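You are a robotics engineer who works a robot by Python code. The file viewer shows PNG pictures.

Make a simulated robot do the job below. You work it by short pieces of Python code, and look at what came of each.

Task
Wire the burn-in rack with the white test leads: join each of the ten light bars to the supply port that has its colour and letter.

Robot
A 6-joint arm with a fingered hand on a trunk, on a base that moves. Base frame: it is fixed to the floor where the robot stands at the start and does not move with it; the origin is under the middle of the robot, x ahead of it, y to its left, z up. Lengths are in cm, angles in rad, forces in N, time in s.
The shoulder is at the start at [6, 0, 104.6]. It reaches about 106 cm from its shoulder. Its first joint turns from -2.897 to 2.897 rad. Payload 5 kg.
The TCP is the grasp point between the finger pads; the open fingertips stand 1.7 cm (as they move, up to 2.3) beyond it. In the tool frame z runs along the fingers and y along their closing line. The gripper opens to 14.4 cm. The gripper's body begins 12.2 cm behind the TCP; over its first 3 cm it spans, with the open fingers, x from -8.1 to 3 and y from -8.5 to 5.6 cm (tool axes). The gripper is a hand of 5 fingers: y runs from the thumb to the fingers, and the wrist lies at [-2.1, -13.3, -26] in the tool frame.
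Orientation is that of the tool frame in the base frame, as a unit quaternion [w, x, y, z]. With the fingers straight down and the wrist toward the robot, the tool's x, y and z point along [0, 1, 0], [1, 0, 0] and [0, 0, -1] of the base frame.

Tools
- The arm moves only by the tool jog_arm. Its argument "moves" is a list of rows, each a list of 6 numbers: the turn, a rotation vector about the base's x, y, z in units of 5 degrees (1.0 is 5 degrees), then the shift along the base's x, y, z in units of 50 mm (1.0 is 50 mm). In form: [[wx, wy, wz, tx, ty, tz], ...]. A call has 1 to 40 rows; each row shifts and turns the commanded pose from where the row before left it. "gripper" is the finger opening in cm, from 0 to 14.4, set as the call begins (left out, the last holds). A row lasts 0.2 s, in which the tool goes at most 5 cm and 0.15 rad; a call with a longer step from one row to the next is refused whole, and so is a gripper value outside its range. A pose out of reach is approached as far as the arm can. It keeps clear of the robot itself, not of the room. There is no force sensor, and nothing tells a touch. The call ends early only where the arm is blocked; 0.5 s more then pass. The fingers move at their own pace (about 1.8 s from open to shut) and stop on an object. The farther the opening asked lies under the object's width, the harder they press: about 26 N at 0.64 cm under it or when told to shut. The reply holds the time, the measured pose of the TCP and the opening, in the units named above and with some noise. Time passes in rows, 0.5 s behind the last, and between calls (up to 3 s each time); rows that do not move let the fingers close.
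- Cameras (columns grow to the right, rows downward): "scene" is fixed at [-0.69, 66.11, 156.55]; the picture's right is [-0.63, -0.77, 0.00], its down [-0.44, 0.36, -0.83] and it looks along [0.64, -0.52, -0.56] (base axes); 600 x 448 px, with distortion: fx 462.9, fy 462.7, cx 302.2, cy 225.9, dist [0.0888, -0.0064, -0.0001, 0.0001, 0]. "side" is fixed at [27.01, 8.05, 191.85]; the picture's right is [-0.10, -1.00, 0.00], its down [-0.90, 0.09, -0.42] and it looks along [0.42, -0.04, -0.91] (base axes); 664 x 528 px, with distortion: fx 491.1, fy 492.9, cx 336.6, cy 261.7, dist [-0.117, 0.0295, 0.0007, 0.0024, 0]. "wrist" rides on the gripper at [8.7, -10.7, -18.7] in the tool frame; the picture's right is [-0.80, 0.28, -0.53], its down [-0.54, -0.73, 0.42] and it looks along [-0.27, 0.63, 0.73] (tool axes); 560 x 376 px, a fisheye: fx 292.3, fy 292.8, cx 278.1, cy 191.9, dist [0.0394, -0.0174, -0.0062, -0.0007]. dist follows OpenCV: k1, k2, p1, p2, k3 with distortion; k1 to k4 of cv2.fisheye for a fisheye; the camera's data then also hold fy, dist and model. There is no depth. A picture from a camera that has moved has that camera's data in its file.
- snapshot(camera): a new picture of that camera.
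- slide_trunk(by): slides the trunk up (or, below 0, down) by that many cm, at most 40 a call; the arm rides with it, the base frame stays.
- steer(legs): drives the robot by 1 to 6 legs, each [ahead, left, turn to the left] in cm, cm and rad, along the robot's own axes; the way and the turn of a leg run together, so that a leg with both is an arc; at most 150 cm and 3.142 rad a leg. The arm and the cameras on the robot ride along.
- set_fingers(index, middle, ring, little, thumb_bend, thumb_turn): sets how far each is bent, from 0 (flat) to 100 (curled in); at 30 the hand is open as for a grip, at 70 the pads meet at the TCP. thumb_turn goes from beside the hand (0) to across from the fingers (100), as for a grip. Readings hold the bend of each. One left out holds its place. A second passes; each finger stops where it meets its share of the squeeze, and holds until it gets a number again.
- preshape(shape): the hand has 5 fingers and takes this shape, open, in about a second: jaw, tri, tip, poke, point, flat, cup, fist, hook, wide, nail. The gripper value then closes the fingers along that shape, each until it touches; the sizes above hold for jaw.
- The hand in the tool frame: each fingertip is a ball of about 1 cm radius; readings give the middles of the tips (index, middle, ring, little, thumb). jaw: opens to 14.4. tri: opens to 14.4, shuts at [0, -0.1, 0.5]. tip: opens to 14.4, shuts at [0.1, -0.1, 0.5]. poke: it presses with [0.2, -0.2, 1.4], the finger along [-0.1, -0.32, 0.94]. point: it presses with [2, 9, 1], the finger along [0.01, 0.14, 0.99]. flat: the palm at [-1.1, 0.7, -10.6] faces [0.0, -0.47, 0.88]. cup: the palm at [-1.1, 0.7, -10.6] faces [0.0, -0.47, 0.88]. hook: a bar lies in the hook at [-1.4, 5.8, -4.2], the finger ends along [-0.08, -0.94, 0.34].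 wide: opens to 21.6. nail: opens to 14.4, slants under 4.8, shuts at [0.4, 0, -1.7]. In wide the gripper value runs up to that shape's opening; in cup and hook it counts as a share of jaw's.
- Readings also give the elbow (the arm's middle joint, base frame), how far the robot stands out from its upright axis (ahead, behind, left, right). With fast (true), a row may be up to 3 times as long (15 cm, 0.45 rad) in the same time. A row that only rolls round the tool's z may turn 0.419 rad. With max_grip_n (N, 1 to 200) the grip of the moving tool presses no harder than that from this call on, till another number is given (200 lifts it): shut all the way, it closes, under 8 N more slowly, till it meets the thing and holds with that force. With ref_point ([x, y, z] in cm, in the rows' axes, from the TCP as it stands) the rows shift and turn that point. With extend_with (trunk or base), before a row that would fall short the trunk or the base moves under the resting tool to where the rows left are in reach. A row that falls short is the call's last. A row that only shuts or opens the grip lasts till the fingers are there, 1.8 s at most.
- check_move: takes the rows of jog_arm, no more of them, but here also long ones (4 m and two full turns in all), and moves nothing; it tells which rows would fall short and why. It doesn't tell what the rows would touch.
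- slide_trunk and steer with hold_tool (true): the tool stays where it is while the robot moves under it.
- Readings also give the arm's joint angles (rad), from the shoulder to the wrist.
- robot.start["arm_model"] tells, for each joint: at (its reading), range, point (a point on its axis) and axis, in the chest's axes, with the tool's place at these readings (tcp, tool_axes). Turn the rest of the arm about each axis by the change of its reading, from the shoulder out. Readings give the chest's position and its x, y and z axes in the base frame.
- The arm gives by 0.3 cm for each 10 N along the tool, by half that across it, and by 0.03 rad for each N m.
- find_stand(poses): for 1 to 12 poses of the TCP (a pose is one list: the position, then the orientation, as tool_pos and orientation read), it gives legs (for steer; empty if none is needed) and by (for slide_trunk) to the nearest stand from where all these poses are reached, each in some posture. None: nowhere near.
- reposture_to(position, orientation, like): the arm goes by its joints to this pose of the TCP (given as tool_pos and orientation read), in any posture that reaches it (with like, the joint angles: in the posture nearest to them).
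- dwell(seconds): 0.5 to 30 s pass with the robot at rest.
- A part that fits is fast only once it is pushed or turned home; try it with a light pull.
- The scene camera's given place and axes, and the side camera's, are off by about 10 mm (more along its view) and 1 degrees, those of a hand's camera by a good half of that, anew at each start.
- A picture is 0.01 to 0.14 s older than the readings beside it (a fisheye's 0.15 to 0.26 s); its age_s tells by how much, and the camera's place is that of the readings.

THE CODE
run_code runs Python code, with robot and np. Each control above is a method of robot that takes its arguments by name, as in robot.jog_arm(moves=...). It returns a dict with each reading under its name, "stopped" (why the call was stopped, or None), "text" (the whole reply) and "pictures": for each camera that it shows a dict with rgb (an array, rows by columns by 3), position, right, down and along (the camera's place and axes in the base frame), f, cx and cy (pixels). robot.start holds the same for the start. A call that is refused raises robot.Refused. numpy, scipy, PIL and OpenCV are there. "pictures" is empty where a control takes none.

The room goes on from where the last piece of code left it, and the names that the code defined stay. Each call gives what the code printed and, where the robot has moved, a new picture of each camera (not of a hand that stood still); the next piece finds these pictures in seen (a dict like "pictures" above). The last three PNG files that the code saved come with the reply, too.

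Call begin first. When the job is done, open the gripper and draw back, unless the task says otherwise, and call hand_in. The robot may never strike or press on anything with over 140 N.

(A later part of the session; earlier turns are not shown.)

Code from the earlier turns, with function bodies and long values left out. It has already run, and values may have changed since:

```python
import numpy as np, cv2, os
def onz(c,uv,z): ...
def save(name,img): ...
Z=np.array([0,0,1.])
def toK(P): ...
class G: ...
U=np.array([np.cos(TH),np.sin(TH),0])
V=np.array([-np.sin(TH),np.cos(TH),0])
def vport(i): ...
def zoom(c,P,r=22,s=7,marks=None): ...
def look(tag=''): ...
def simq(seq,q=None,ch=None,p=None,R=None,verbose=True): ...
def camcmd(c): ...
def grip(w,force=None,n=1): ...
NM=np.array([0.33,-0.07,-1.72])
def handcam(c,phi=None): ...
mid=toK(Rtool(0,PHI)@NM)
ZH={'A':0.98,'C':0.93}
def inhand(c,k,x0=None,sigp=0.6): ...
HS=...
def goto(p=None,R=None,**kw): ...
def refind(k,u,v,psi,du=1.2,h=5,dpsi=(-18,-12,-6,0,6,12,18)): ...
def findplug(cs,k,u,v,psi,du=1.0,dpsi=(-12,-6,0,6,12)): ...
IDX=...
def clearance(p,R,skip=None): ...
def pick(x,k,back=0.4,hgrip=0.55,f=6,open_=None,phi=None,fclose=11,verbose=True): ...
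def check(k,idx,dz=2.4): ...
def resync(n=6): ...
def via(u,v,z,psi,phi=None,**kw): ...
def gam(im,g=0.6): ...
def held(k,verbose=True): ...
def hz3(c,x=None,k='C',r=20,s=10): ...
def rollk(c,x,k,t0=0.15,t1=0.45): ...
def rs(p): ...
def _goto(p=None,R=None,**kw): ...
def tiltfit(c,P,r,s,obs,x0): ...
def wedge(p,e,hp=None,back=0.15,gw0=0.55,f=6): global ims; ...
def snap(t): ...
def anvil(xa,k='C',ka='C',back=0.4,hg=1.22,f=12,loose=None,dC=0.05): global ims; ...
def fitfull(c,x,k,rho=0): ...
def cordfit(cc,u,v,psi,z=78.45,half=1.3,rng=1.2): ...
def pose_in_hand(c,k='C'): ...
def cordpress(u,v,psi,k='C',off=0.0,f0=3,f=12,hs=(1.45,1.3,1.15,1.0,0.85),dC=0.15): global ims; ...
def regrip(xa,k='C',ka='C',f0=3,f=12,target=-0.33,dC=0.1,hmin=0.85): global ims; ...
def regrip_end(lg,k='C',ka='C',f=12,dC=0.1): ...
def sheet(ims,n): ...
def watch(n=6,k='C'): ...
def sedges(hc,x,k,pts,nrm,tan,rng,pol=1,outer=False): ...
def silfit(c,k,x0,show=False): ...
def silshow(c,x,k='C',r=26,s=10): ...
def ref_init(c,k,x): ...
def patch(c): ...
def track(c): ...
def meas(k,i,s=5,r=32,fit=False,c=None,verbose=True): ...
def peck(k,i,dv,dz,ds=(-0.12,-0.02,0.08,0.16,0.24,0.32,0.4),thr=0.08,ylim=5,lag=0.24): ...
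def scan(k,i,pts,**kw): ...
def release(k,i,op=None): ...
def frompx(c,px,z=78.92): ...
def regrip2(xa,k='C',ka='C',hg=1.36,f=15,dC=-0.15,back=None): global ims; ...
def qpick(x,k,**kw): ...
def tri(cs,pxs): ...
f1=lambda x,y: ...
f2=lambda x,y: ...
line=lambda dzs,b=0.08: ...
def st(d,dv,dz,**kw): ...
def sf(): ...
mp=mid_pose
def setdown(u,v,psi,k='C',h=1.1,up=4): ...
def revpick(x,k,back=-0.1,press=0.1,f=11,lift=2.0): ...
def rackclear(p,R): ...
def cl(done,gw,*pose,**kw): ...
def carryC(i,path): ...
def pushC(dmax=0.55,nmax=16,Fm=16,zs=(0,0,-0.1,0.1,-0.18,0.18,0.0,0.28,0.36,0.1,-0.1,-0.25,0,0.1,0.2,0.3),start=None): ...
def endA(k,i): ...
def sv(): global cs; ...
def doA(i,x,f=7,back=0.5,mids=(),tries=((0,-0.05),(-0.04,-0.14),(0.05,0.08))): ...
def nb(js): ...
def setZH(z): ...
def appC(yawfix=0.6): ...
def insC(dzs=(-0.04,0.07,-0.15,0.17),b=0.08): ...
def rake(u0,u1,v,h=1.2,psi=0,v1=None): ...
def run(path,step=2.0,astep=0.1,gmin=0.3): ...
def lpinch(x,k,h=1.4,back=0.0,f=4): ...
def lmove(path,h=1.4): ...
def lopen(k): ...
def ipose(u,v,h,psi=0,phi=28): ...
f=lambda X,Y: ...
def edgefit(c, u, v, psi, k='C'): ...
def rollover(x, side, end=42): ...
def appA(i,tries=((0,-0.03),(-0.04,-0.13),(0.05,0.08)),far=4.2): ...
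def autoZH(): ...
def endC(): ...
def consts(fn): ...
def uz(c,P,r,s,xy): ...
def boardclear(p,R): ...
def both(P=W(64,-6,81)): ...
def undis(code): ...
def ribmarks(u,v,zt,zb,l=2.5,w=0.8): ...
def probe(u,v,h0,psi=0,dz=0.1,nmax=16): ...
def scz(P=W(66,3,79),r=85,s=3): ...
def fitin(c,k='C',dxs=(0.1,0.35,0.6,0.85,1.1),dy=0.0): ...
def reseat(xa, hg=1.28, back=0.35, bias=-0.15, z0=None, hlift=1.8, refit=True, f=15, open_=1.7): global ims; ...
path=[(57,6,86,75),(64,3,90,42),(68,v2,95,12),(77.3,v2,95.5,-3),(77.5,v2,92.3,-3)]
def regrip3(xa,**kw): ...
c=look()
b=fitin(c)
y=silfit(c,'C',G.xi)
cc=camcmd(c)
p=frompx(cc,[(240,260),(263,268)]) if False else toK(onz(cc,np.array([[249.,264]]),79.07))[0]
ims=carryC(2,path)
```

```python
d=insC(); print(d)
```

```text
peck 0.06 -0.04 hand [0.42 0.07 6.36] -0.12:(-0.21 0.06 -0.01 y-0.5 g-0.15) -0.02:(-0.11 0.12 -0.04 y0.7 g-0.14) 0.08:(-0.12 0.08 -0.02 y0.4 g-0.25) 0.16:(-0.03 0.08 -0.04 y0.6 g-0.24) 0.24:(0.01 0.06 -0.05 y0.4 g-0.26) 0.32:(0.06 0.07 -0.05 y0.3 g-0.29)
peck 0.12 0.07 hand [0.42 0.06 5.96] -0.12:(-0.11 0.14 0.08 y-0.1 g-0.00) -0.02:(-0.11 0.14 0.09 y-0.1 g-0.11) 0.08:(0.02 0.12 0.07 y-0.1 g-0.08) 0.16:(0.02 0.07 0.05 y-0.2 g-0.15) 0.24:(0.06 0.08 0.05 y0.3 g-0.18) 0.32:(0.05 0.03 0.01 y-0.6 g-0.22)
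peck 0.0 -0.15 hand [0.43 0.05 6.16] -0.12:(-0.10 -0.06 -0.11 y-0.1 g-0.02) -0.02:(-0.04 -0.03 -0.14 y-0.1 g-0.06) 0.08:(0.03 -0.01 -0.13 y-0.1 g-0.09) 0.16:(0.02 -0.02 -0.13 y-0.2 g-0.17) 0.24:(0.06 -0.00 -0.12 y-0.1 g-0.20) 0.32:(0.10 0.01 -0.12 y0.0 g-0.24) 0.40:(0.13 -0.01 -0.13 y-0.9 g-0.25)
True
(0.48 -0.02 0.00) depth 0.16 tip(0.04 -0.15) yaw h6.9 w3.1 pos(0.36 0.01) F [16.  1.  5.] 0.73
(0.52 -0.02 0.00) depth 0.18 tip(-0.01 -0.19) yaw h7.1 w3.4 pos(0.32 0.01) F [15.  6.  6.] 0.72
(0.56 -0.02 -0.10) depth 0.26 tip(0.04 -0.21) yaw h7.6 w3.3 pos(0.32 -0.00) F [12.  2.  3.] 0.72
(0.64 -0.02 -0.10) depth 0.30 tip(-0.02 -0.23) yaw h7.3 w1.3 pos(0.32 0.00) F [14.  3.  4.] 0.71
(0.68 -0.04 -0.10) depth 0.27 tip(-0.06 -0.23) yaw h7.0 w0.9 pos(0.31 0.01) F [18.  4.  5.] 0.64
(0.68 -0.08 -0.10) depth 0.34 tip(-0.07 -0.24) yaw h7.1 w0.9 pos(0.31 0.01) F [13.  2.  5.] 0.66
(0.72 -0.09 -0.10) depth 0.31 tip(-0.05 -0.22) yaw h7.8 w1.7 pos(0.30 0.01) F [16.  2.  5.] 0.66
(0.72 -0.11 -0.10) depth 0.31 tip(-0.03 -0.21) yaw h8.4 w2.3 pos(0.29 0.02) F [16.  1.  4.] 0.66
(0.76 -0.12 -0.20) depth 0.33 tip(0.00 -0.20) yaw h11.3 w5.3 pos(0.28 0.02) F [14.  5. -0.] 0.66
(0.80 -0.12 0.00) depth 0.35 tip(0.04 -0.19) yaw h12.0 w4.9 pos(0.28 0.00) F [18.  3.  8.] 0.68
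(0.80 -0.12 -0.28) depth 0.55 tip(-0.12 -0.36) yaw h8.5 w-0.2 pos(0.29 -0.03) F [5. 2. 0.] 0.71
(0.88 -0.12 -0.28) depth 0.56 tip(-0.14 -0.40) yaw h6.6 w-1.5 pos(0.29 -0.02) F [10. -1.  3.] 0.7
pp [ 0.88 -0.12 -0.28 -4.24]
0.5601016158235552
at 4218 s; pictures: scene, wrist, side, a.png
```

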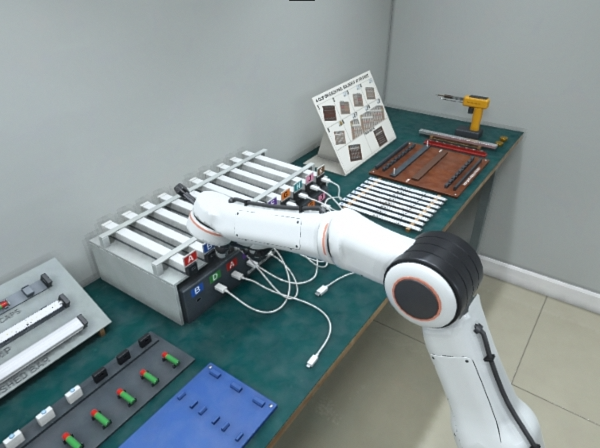

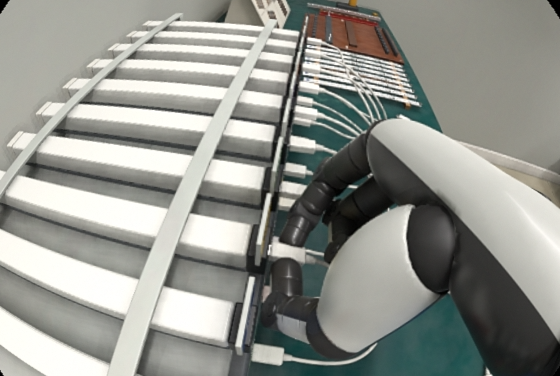

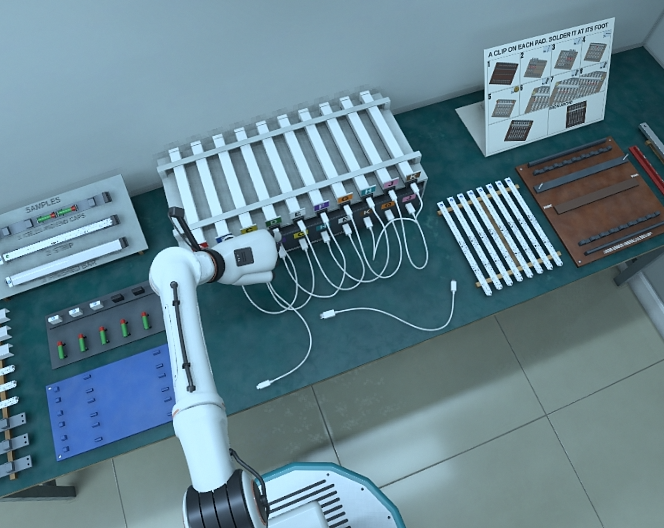

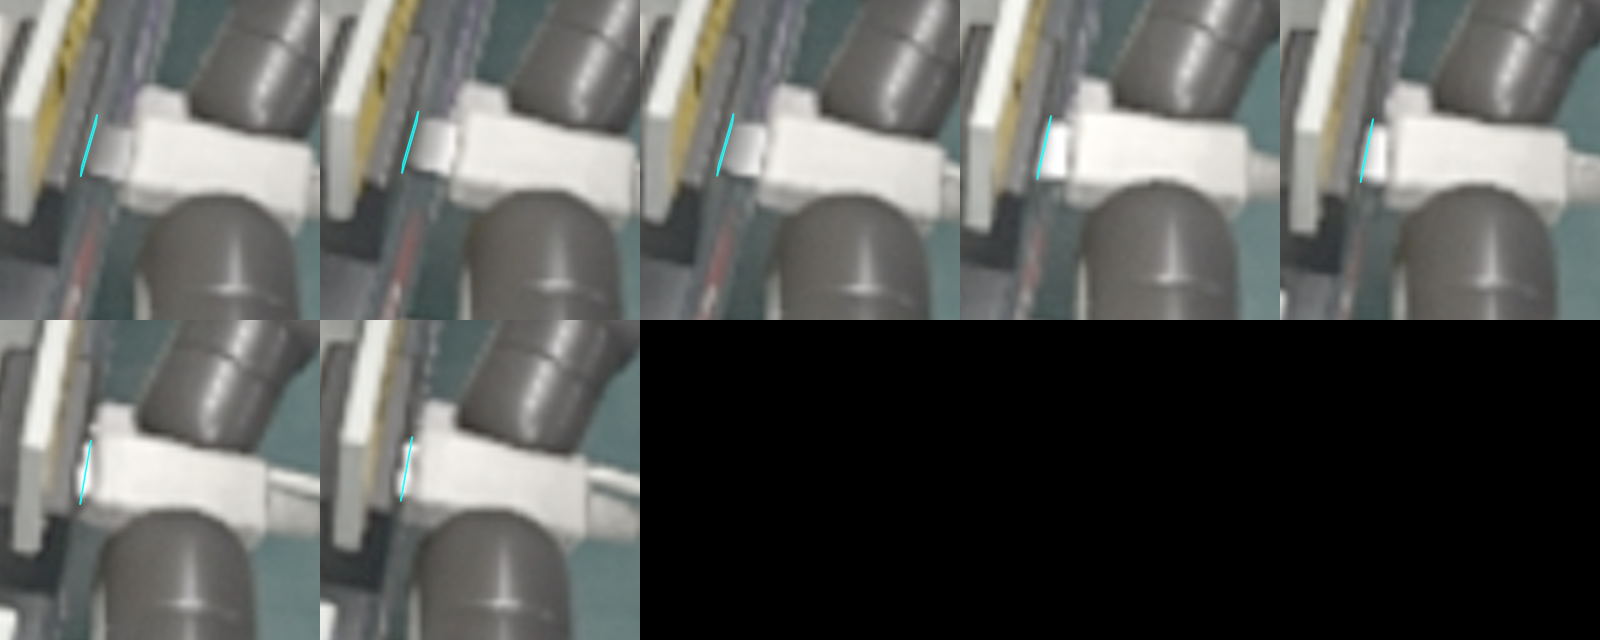

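```python
ims=endC(); save('a.png',sheet(ims,5))
```

```text
(0.72 -0.11 -0.29) depth 0.56 tip(-0.11 -0.36) yaw h6.3 w-1.4 pos(0.29 -0.02) F [ 1. -3. -1.] 0.69
released C 2 [-0.08  0.15 -0.   -4.24 -0.2   0.52] 40 0.65 loc 17
 gw 0.01 mid [-3.89 -0.1   0.25] off [-0.13  0.11 -0.07] F [0. 0. 0.] plug [-0.09  0.18 -3.11 -0.57] 43
home [(11, -0.06, -1), (10, -0.08, -1), (17, -0.09, -1), (27, -0.08, -2), (25, -0.07, -2), (26, -0.06, -3), (27, -0.07, -2), (27, -0.07, -1), (25, -0.07, -1)]
 gw 1.22 mid [-4.7  -0.08  2.73] off [-0.06  0.16 -0.05] F [0. 0. 0.] plug [-0.03  0.01  1.6  -0.45] 43
HOMED C 2 [-0.03  0.01  1.6  -0.45]
at 4236 s; pictures: scene, wrist, side, a.png
```

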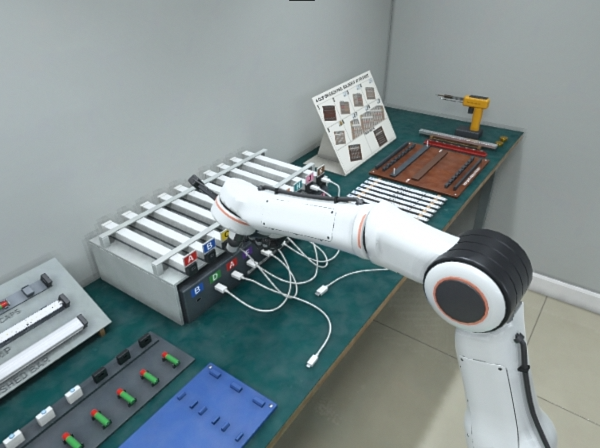

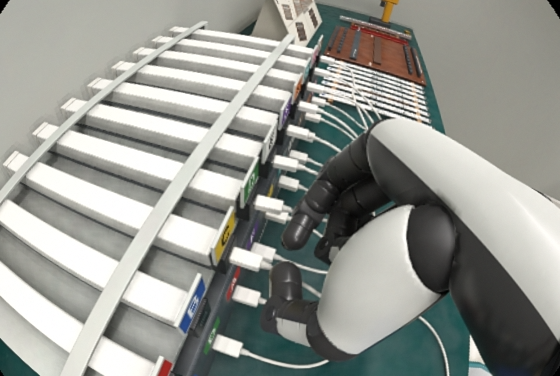

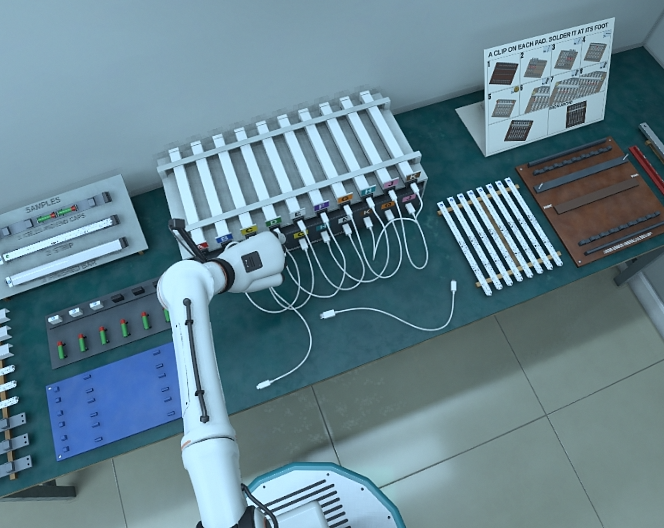

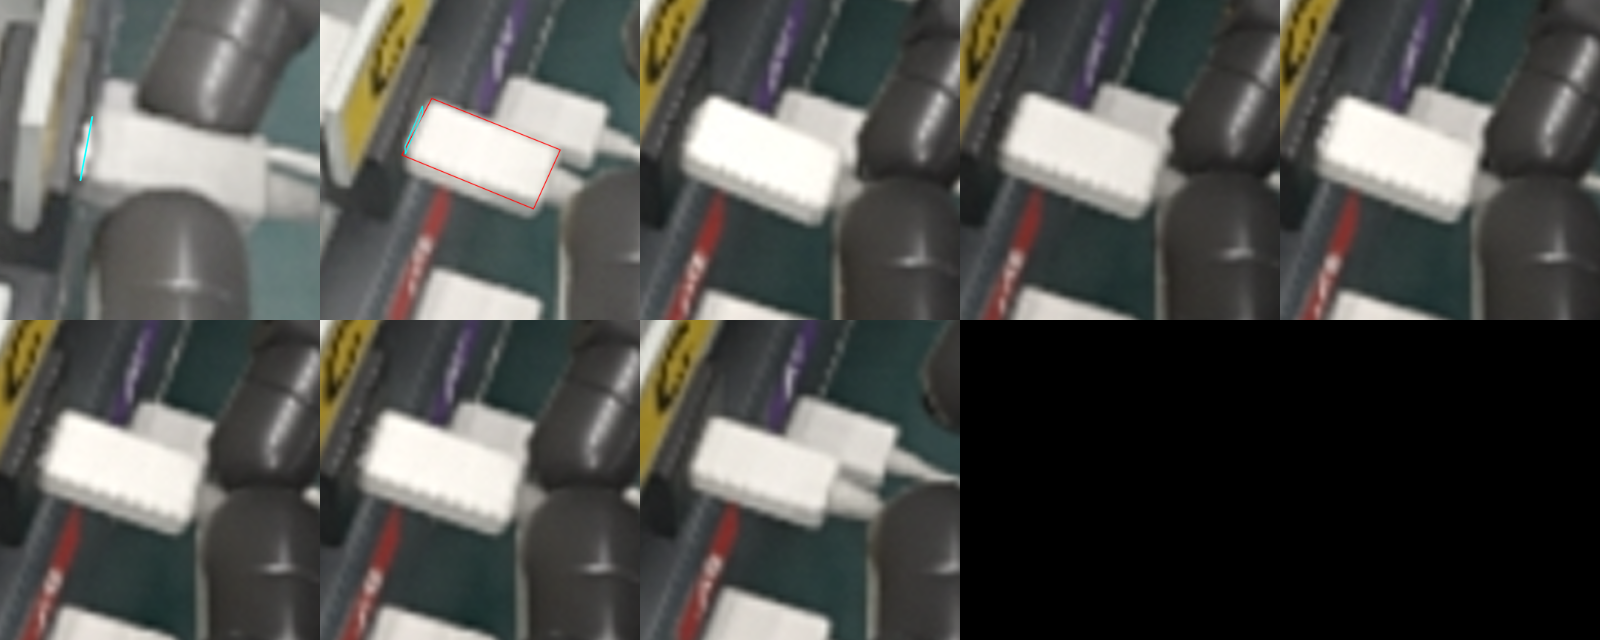

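```python
goto(G.cp+3*Z-1*U); via(68,0,101,10,grip=2.6,force=20); resync()
save('b.png',sv())
pB=[(62.5,-4,82.5,90),(62,6,83,75),(67,12,83,50),(73,13,81.5,35)]
print(simq([mp(*p) for p in [(62,-5,90,80),(62.6,-11.7,83.2,90),(64.6,-11.7,79,90)]+pB+[(76.6,11.5,83.7,-1)]]))
via(62,-5,90,80); x,im=refind('A',64.6,-11.7,90); save('a.png',im)
```

```text
resync [0.08 0.22 0.01] [-0.32  0.11  0.06] sd [0.    0.004 0.   ]
[62.159 -4.504 88.326] [ 0.813  0.064  0.     1.862  0.52   1.226 -1.174] E 0.00 marg 0.53 q6min 0.84 wrist [ 46.619 -16.041 110.297]
[ 62.67  -11.184  81.526] [ 0.896  0.355  0.     1.662  0.48   1.377 -1.475] E 0.00 marg 0.74 q6min 1.26 wrist [ 49.37  -25.244 103.497]
[ 64.67  -11.184  77.326] [ 0.869  0.434  0.     1.657  0.541  1.295 -1.493] E 0.00 marg 0.90 q6min 1.30 wrist [ 51.37  -25.244  99.297]
[62.57  -3.484 80.826] [ 0.796  0.214  0.     1.872  0.573  1.238 -1.425] E 0.00 marg 0.69 q6min 1.24 wrist [ 49.27  -17.544 102.797]
[62.201  6.48  81.326] [ 0.595 -0.097  0.     2.219  0.769  0.823 -1.035] E 0.00 marg 0.35 q6min 0.82 wrist [ 45.715  -3.659 103.297]
[67.385 12.35  81.326] [ 0.212 -0.18   0.     2.3    0.076  0.273  0.482] E 0.00 marg 0.26 q6min 0.27 wrist [ 48.159  10.129 103.297]
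[73.463 13.239 79.826] [ 0.037 -0.004  0.     2.161 -0.981  0.414  1.745] E 0.00 marg 0.30 q6min 0.27 wrist [ 54.317  16.069 101.797]
[77.115 11.421 82.026] [-0.145  0.222  0.     1.829 -1.231  1.154  2.102] E 0.00 marg 0.43 q6min 0.52 wrist [ 63.289  24.964 103.997]
True
plug A [ 64.85 -11.61  78.67  85.8    0.03  -0.1 ] 48 0.11
at 4250 s; pictures: scene, wrist, side, b.png, a.png
```

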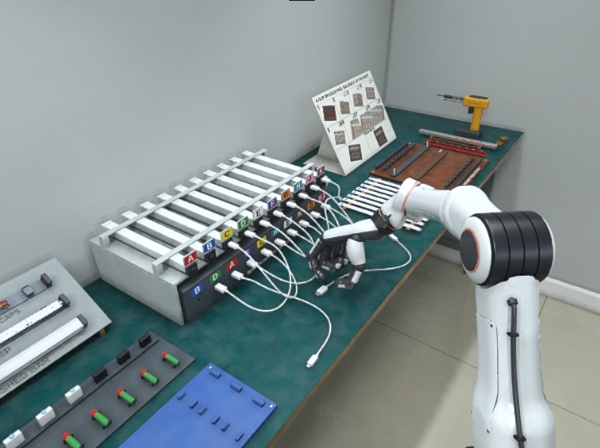

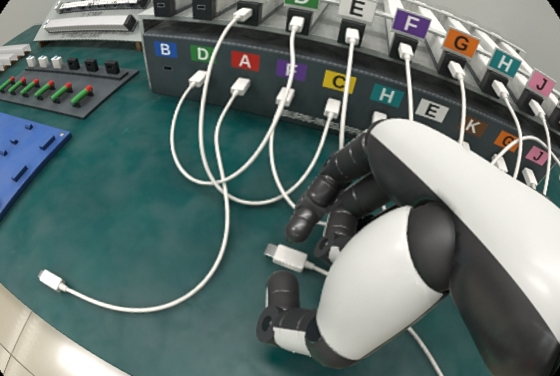

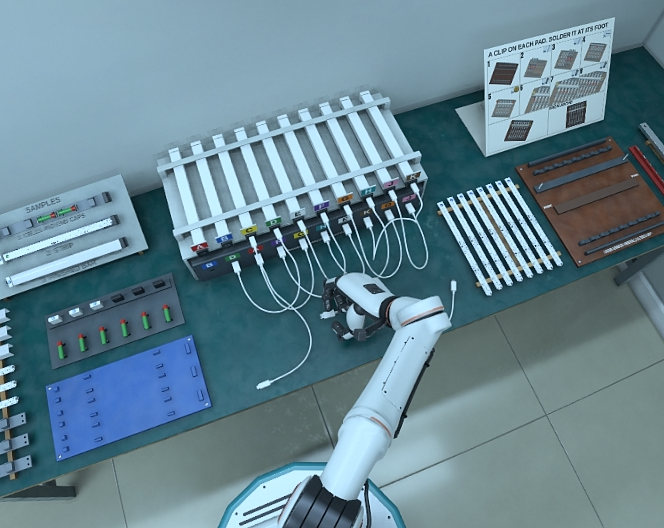

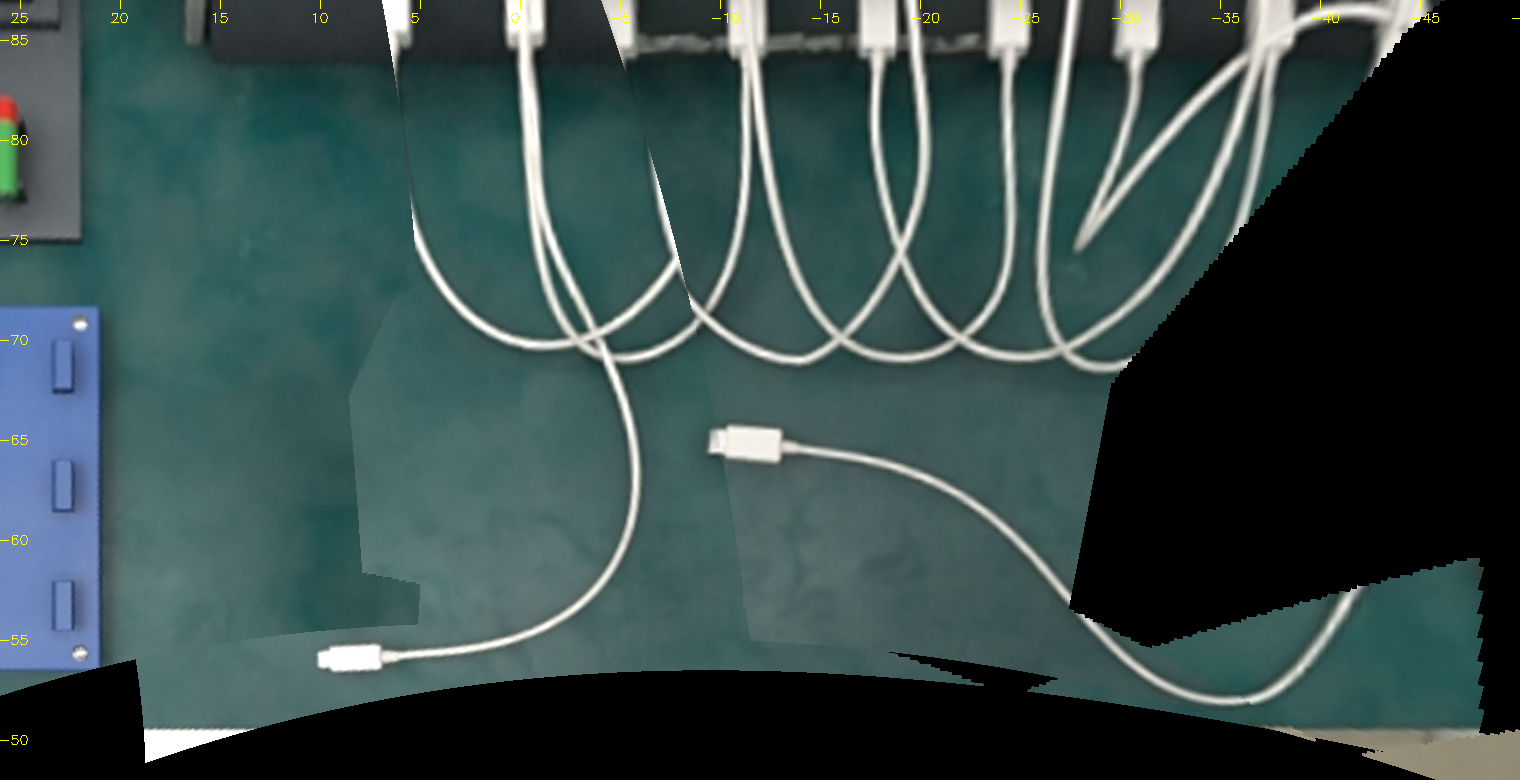

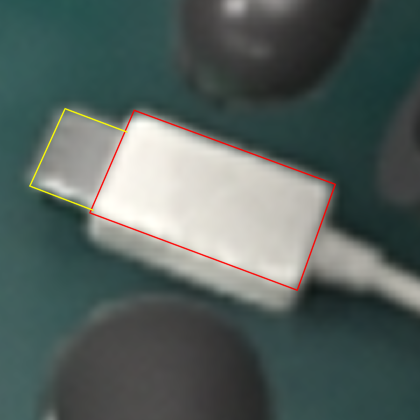

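```python
ZH['A']=mid[2]-0.55; G.ref=None
ims=pick(x,'A',back=0.5,f=8); save('a.png',sheet(ims,3))
via(61.5,-10.5,82.5,88,step=1.0); c=held('A')
```

```text
refit [-0.04  0.03 -0.   -0.16 -0.01  0.19] 38 0.32
 down gw 1.96 h 1.00 inhand [-0.    0.14 -1.11] 46 [ 0.45  2.05 -1.61  0.3  -2.08 -1.81]
 shut gw 1.19 h 0.86 inhand [ 0.01  0.11 -0.31] 32 [ 0.42  1.45 -1.59  0.34 -1.83 -1.89]
 wait gw 1.19 h 0.86 inhand [ 0.01  0.11 -0.41] 33 [ 0.42  1.45 -1.59  0.34 -1.83 -1.89]
 up.2 gw 1.16 h 0.88 inhand [-0.    0.11 -0.16] 32 [ 0.37  1.5  -1.62  0.41 -1.75 -1.78]
 up.4 gw 0.98 h 1.12 inhand [0.01 0.16 2.6 ] 33 [ 0.53  1.47 -1.49  0.33 -1.81 -1.79]
 up1.2 gw 0.97 h 1.87 inhand [0.02 0.19 3.19] 32 [ 0.53  1.47 -1.49  0.33 -1.81 -1.79]
 lift gw 0.98 h 3.42 inhand [0.03 0.2  2.21] 32 [ 0.53  1.47 -1.49  0.29 -1.84 -1.73]
  held gw 0.98 rel [0.56 0.12] yaw 2.3 28
at 4261 s; pictures: scene, wrist, side, a.png
```

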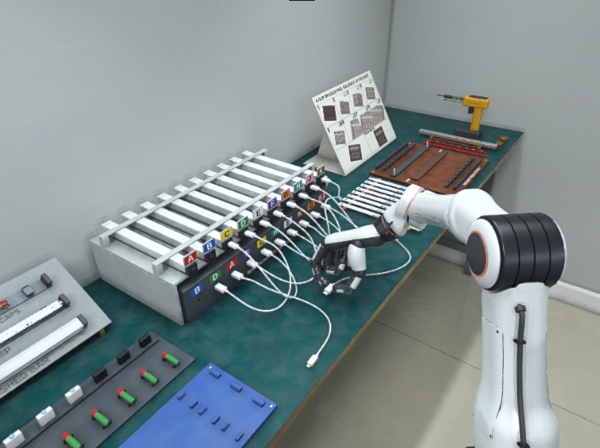

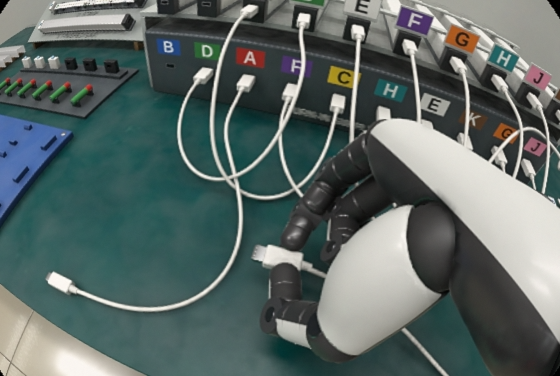

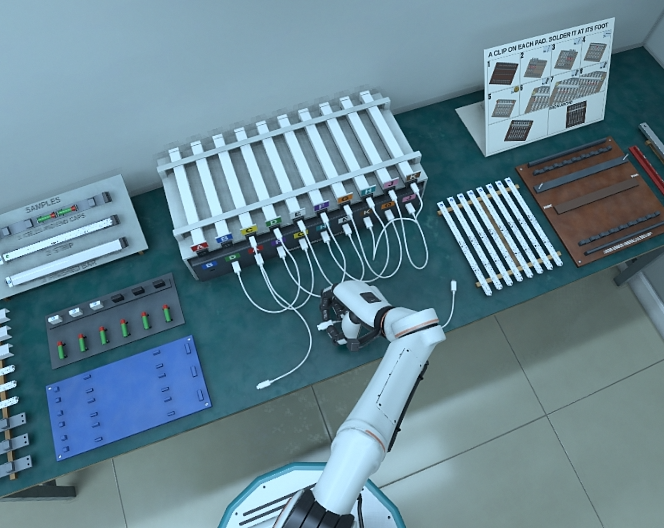

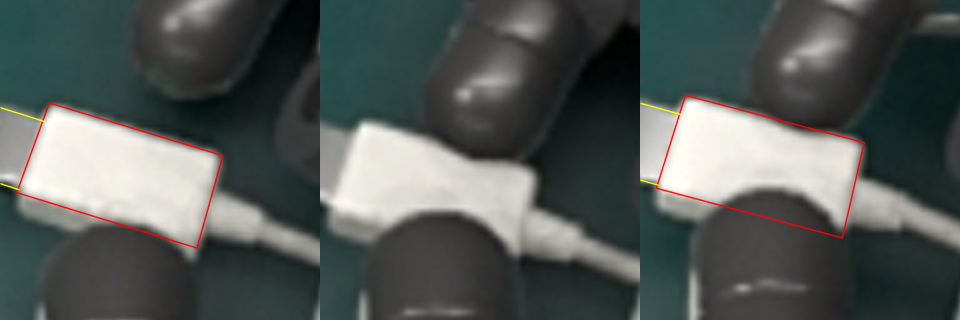

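```python
pB=[(60.5,-2,83,88),(60.5,8,83,78),(64.5,14,83,52),(71.5,14.5,82.5,25),(75,12,83.7,5)]
ok=simq([mp(*p) for p in pB],verbose=False); print(ok); ims=[]
if ok:
    for p in pB:
        via(*p,step=1.0,astep=0.07); robot.dwell(seconds=0.5); c=held('A'); ims.append(hz3(c,r=25,s=8))
    save('a.png',sheet(ims,4))
```

```text
True
  held gw 0.98 rel [0.56 0.13] yaw 2.2 28
  held gw 0.99 rel [0.56 0.13] yaw 2.2 31
  held gw 0.84 rel [0.53 0.18] yaw 1.6 31
  held gw 0.88 rel [0.53 0.17] yaw 2.0 33
  held gw 0.84 rel [0.5  0.21] yaw 2.4 30
at 4274 s; pictures: scene, wrist, side, a.png
```

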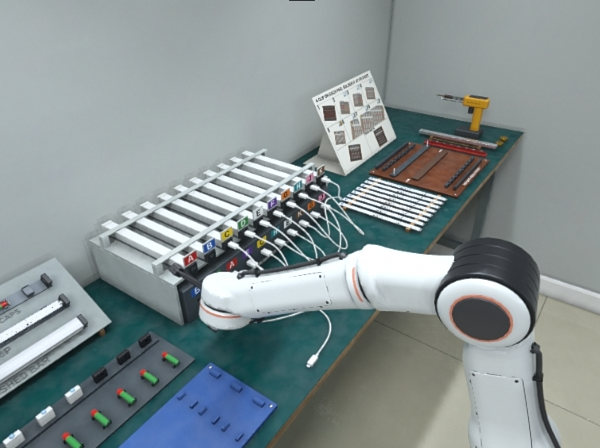

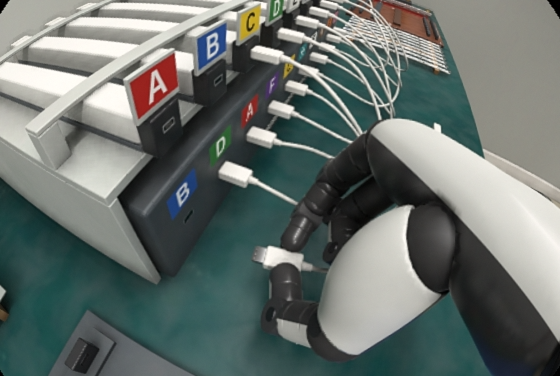

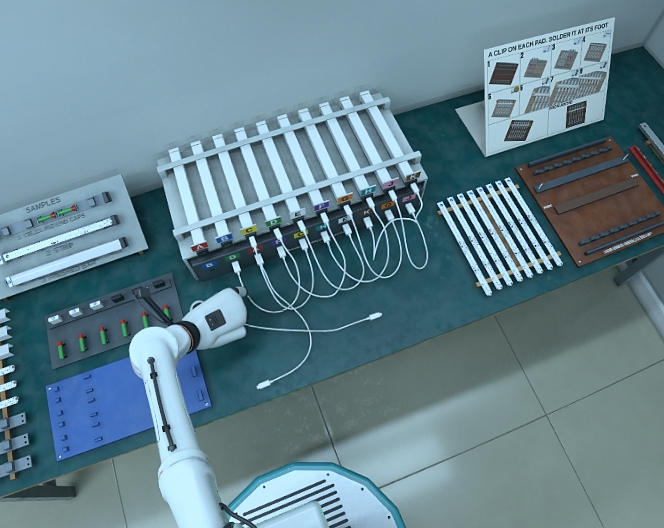

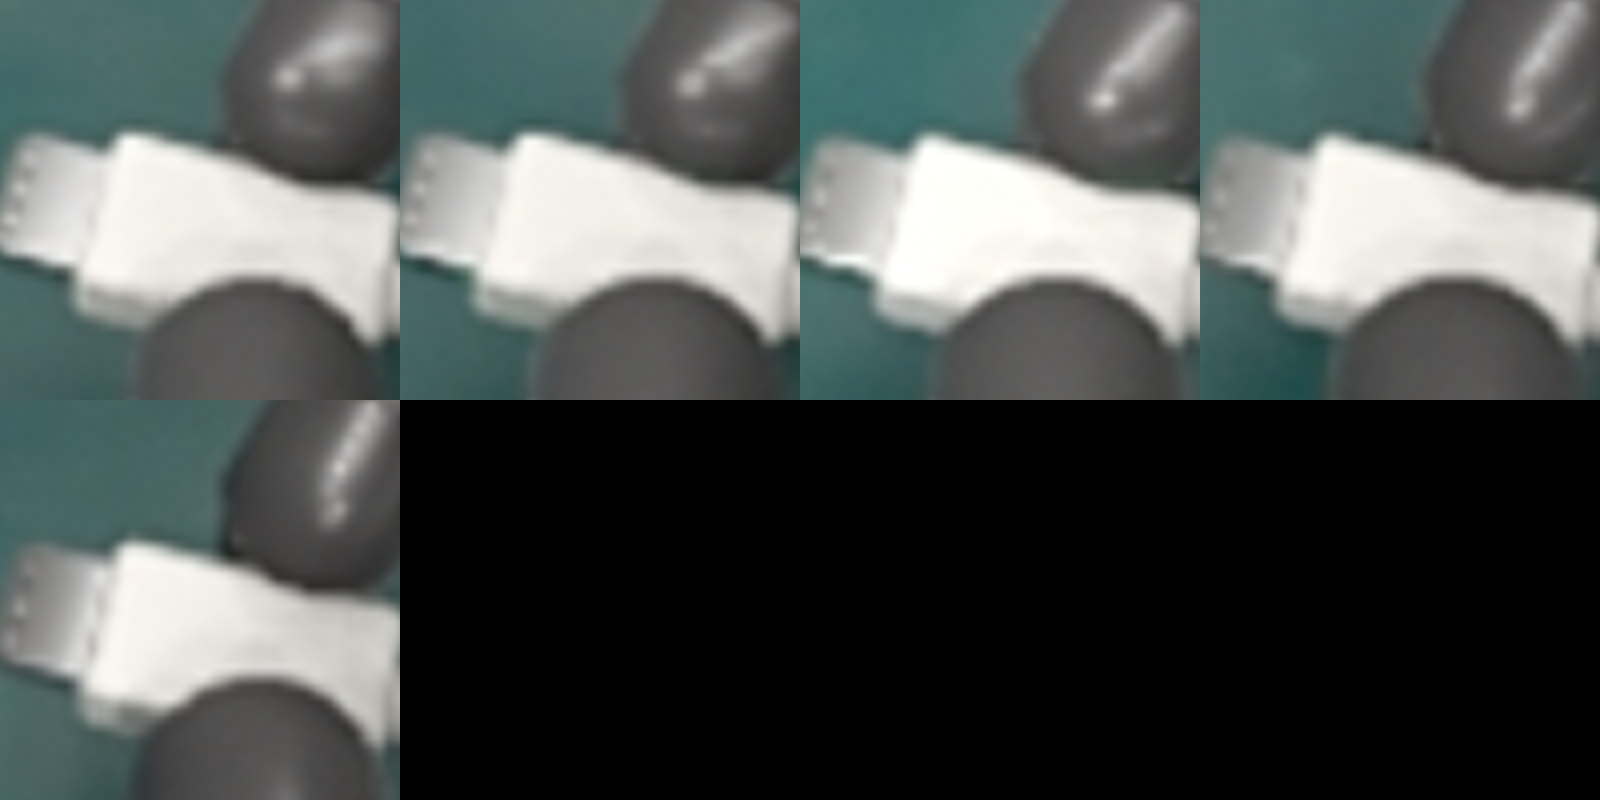

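```python
setdown(75,14.3,12,k='A',h=1.25)
x,im=refind('A',75.4,14.4,14); save('b.png',im)
ZH['A']=mid[2]-0.55; G.ref=None
ims=pick(x,'A',back=0.5,f=8); save('a.png',sheet(ims,3))
```

```text
plug A [75.51 14.75 78.67 27.42  0.06  0.22] 36 0.3
refit [ 0.02 -0.22 -0.01 -1.38  0.    0.51] 44 0.28
 down gw 1.94 h 0.99 inhand [ 0.03 -0.07 -0.75] 48 [ 0.43  2.02 -1.58  0.31 -2.12 -1.68]
 shut gw 1.29 h 0.70 inhand [0.03 0.08 2.59] 33 [ 0.53  1.54 -1.67  0.42 -1.72 -1.9 ]
 wait gw 1.19 h 0.73 inhand [0.03 0.08 2.71] 30 [ 0.38  1.56 -1.63  0.42 -1.72 -1.9 ]
 up.2 gw 1.08 h 0.86 inhand [0.04 0.11 2.19] 29 [ 0.38  1.56 -1.63  0.41 -1.75 -1.8 ]
 up.4 gw 1.20 h 1.04 inhand [0.04 0.12 2.5 ] 32 [ 0.38  1.56 -1.63  0.36 -1.77 -1.78]
 up1.2 gw 1.11 h 2.01 inhand [0.04 0.12 2.91] 31 [ 0.38  1.56 -1.63  0.36 -1.77 -1.78]
 lift gw 1.10 h 3.48 inhand [0.05 0.13 2.42] 33 [ 0.38  1.56 -1.63  0.25 -1.83 -1.69]
at 4293 s; pictures: scene, wrist, side, b.png, a.png
```

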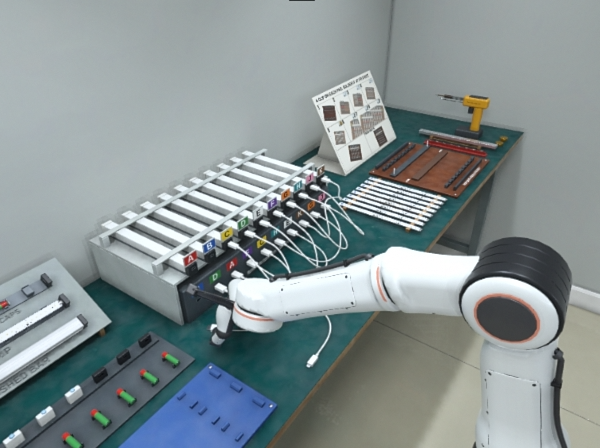

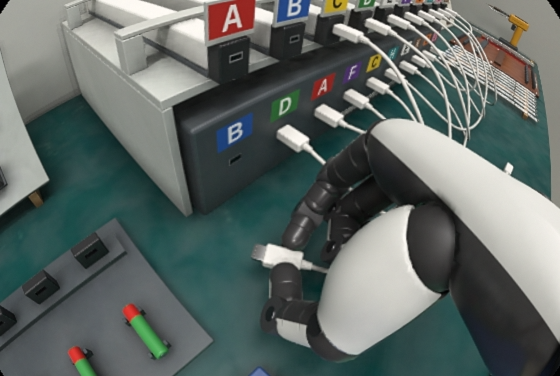

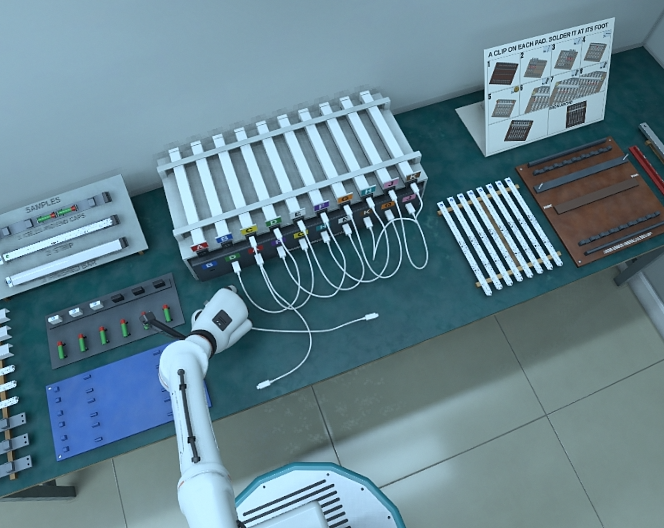

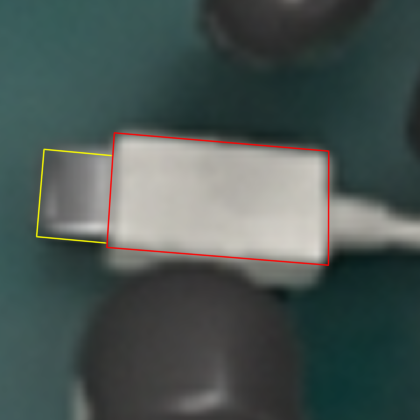

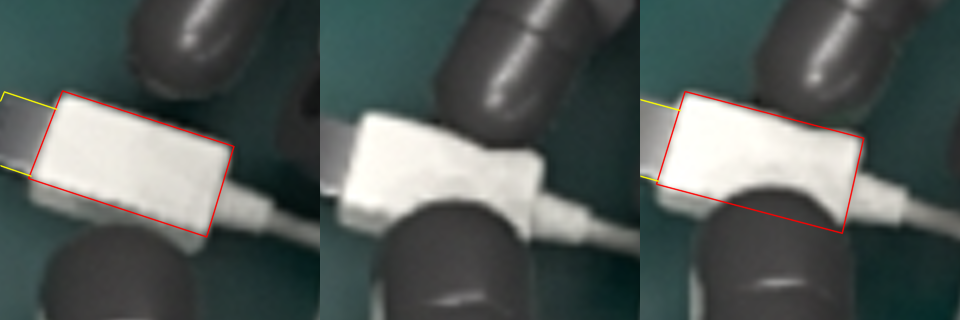

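```python
via(76.4,13.5,84,8,step=1,astep=0.06); via(76.6,vport(0),83.7,-1,step=1,astep=0.06); ok=appA(0); print(ok)
```

```text
held gw 1.04 rel [0.67 0.05] yaw 1.0 31
inhand [ 0.68  0.05 -0.55  0.93 -0.    0.47] 34 0.31 gw 1.04
vo 138 off [-0.14 -0.06  0.13] [0.02 0.19 0.11]
 cmd [-0.5 -0.   0. ] give [-0.09 -0.01 -0.01] 138 | gw 0.92 [0.62 0.35 3.32] 0.2 | tip [-0.79  0.33  0.12]
False
at 4304 s; pictures: scene, wrist, side, a.png
```

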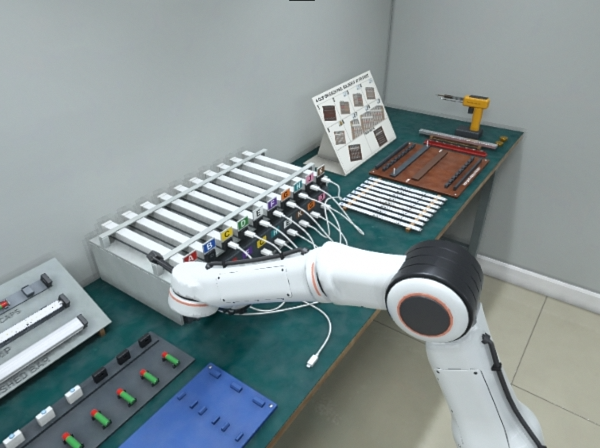

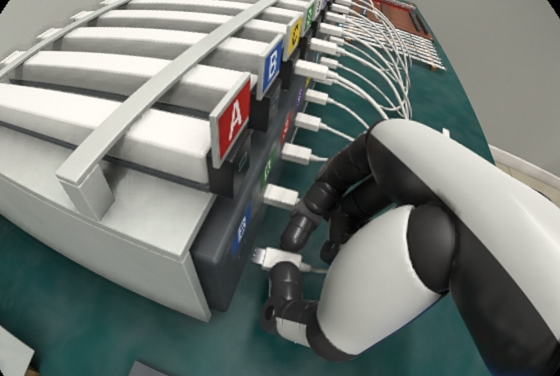

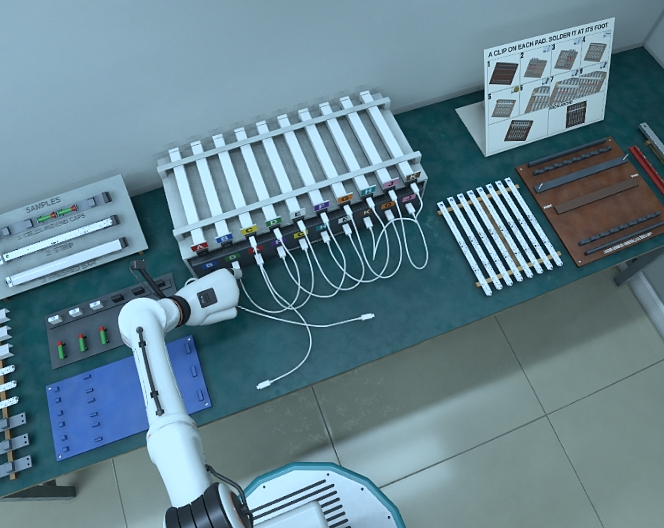

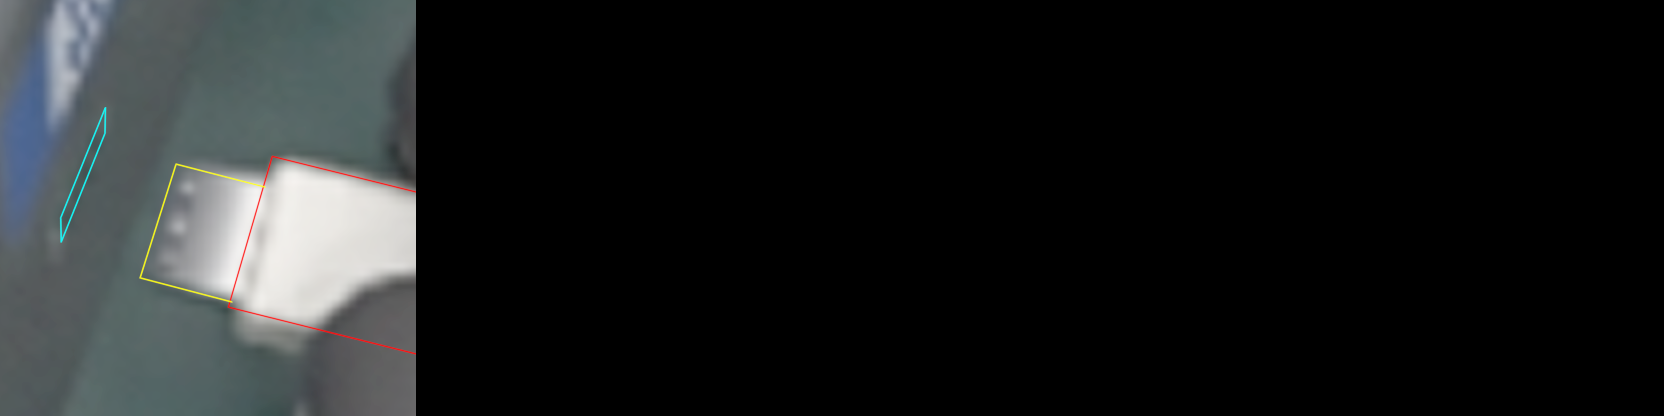

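```python
ims=[]
for c in G.fr:
    xi,n,mad,_,_=inhand(c,'A',np.r_[mid[0]+0.65,mid[1]+0.15,ZH['A'],2,0,0]); print(toK(c['cp']+c['cR']@NM).round(2),c['gw'],(xi-np.r_[mid,0,0,0])[[0,1,3]].round(2),n,c['tips'][[0,4]].ravel(),toK(c['tp']-c['cp']).round(2))
for c in G.fr[::2]+G.fr[-1:]:
    hc=handcam(c); ims.append(gam(zoom(hc,hc['TR']@NM-1.5*V,60,4),0.7))
print(clearance(G.cp,G.cR)); save('a.png',sheet(ims,3))
```

```text
[78.42 11.45 83.68] 1.04 [0.67 0.06 1.35] 31 [ 0.54  1.51 -1.5   0.45 -1.81 -1.83] [ 0.08 -0.17  0.21]
[78.72 11.45 83.68] 1.04 [0.67 0.05 1.67] 30 [ 0.54  1.51 -1.5   0.45 -1.81 -1.83] [ 0.1  -0.07  0.12]
[79.02 11.45 83.68] 1.04 [0.67 0.05 1.85] 31 [ 0.54  1.51 -1.5   0.45 -1.81 -1.83] [ 0.06 -0.22  0.07]
[79.32 11.45 83.68] 1.04 [0.67 0.05 1.86] 31 [ 0.54  1.51 -1.5   0.45 -1.81 -1.83] [-0.08 -0.08  0.2 ]
[79.62 11.45 83.68] 1.04 [0.66 0.05 1.72] 31 [ 0.54  1.51 -1.5   0.45 -1.81 -1.83] [-0.   -0.09  0.18]
[79.92 11.45 83.68] 1.04 [0.66 0.06 1.26] 33 [ 0.54  1.51 -1.5   0.45 -1.81 -1.83] [-0.07 -0.16  0.02]
[80.22 11.45 83.68] 1.04 [0.67 0.07 1.18] 31 [ 0.54  1.51 -1.5   0.39 -1.67 -1.81] [-0.21 -0.21  0.2 ]
[80.52 11.45 83.68] 0.92 [0.62 0.35 3.36] 25 [ 0.36  1.48 -1.54  0.39 -1.67 -1.81] [-0.05 -0.15  0.07]
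(np.float64(0.16324941004241222), 'A1')
at 4304 s; pictures: a.png
```

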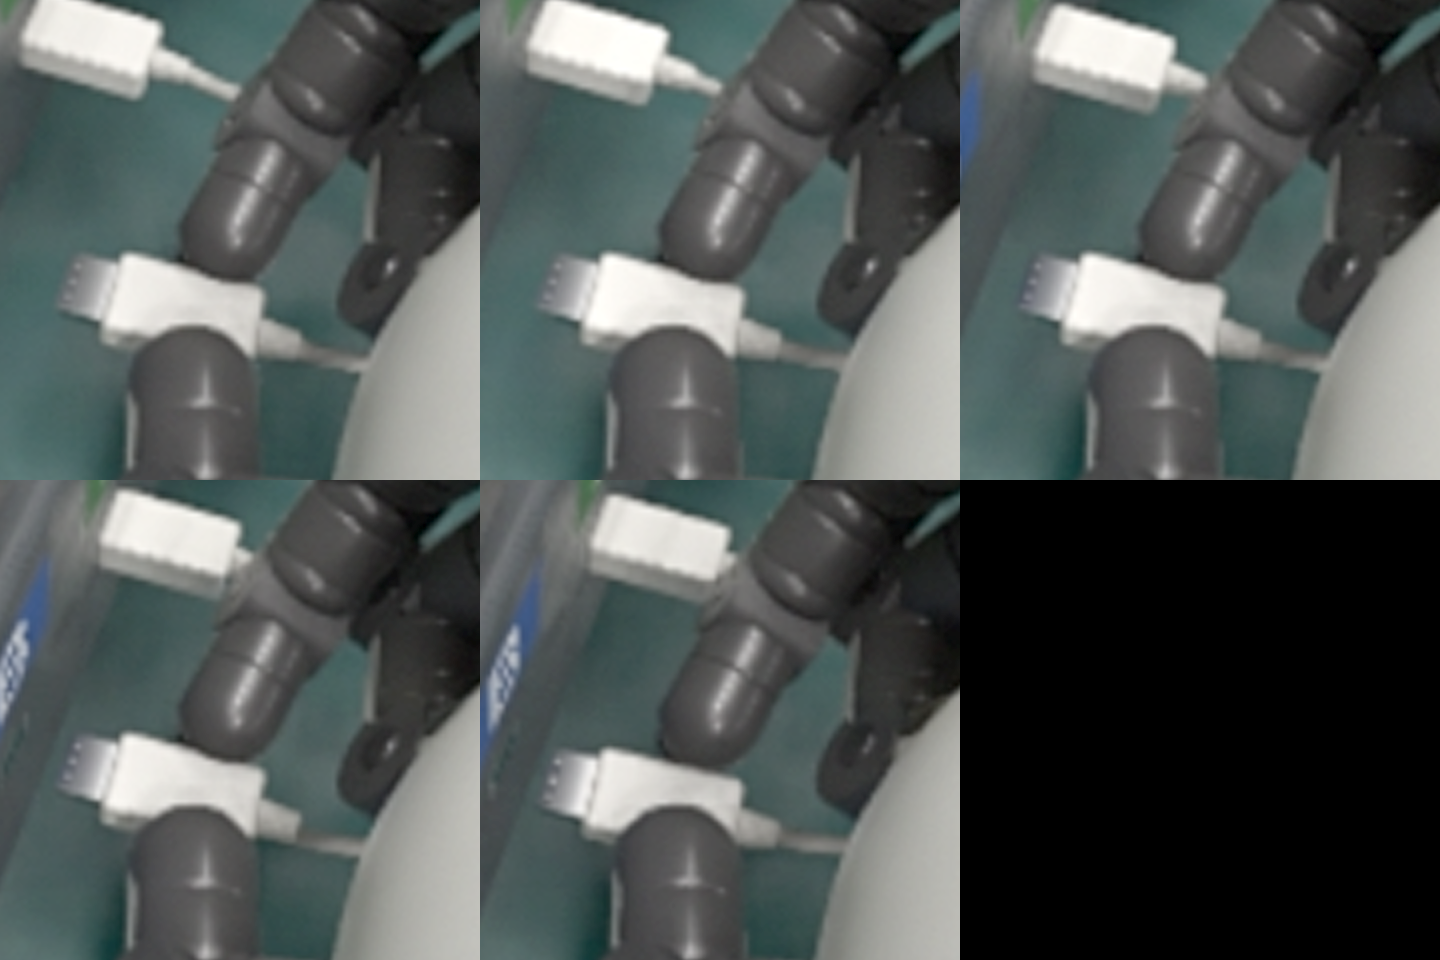

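```python
goto(G.cp-2.0*U,step=0.6); via(76,13.5,83.2,3,step=0.8,astep=0.06); print(G.last['grip_width']); s0=hz3(look(),r=25,s=8)
setdown(75.8,14.3,5,k='A',h=1.45)
x,im=refind('A',76.3,14.4,15); ims=[cv2.resize(s0,(420,420)),im]
ims+=[cv2.resize(a,(420,420)) for a in check('A',[1],dz=4.5)]; save('a.png',sheet(ims,4))
print(HS[IDX].round(2),IDX)
```

```text
0.91
plug A [76.33 14.68 78.67 20.29  0.    0.1 ] 43 0.31
A 1 [-0.02 -0.02  0.77  0.8 ] 96 0.12
[[ 0.4   2.   -1.6   0.95]
 [ 0.5   4.5  -2.    1.  ]
 [ 0.3  -2.1  -1.8   1.05]
 [ 0.3  -5.4  -2.7   1.15]] [0, 1, 5, 6]
at 4317 s; pictures: scene, wrist, side, a.png
```

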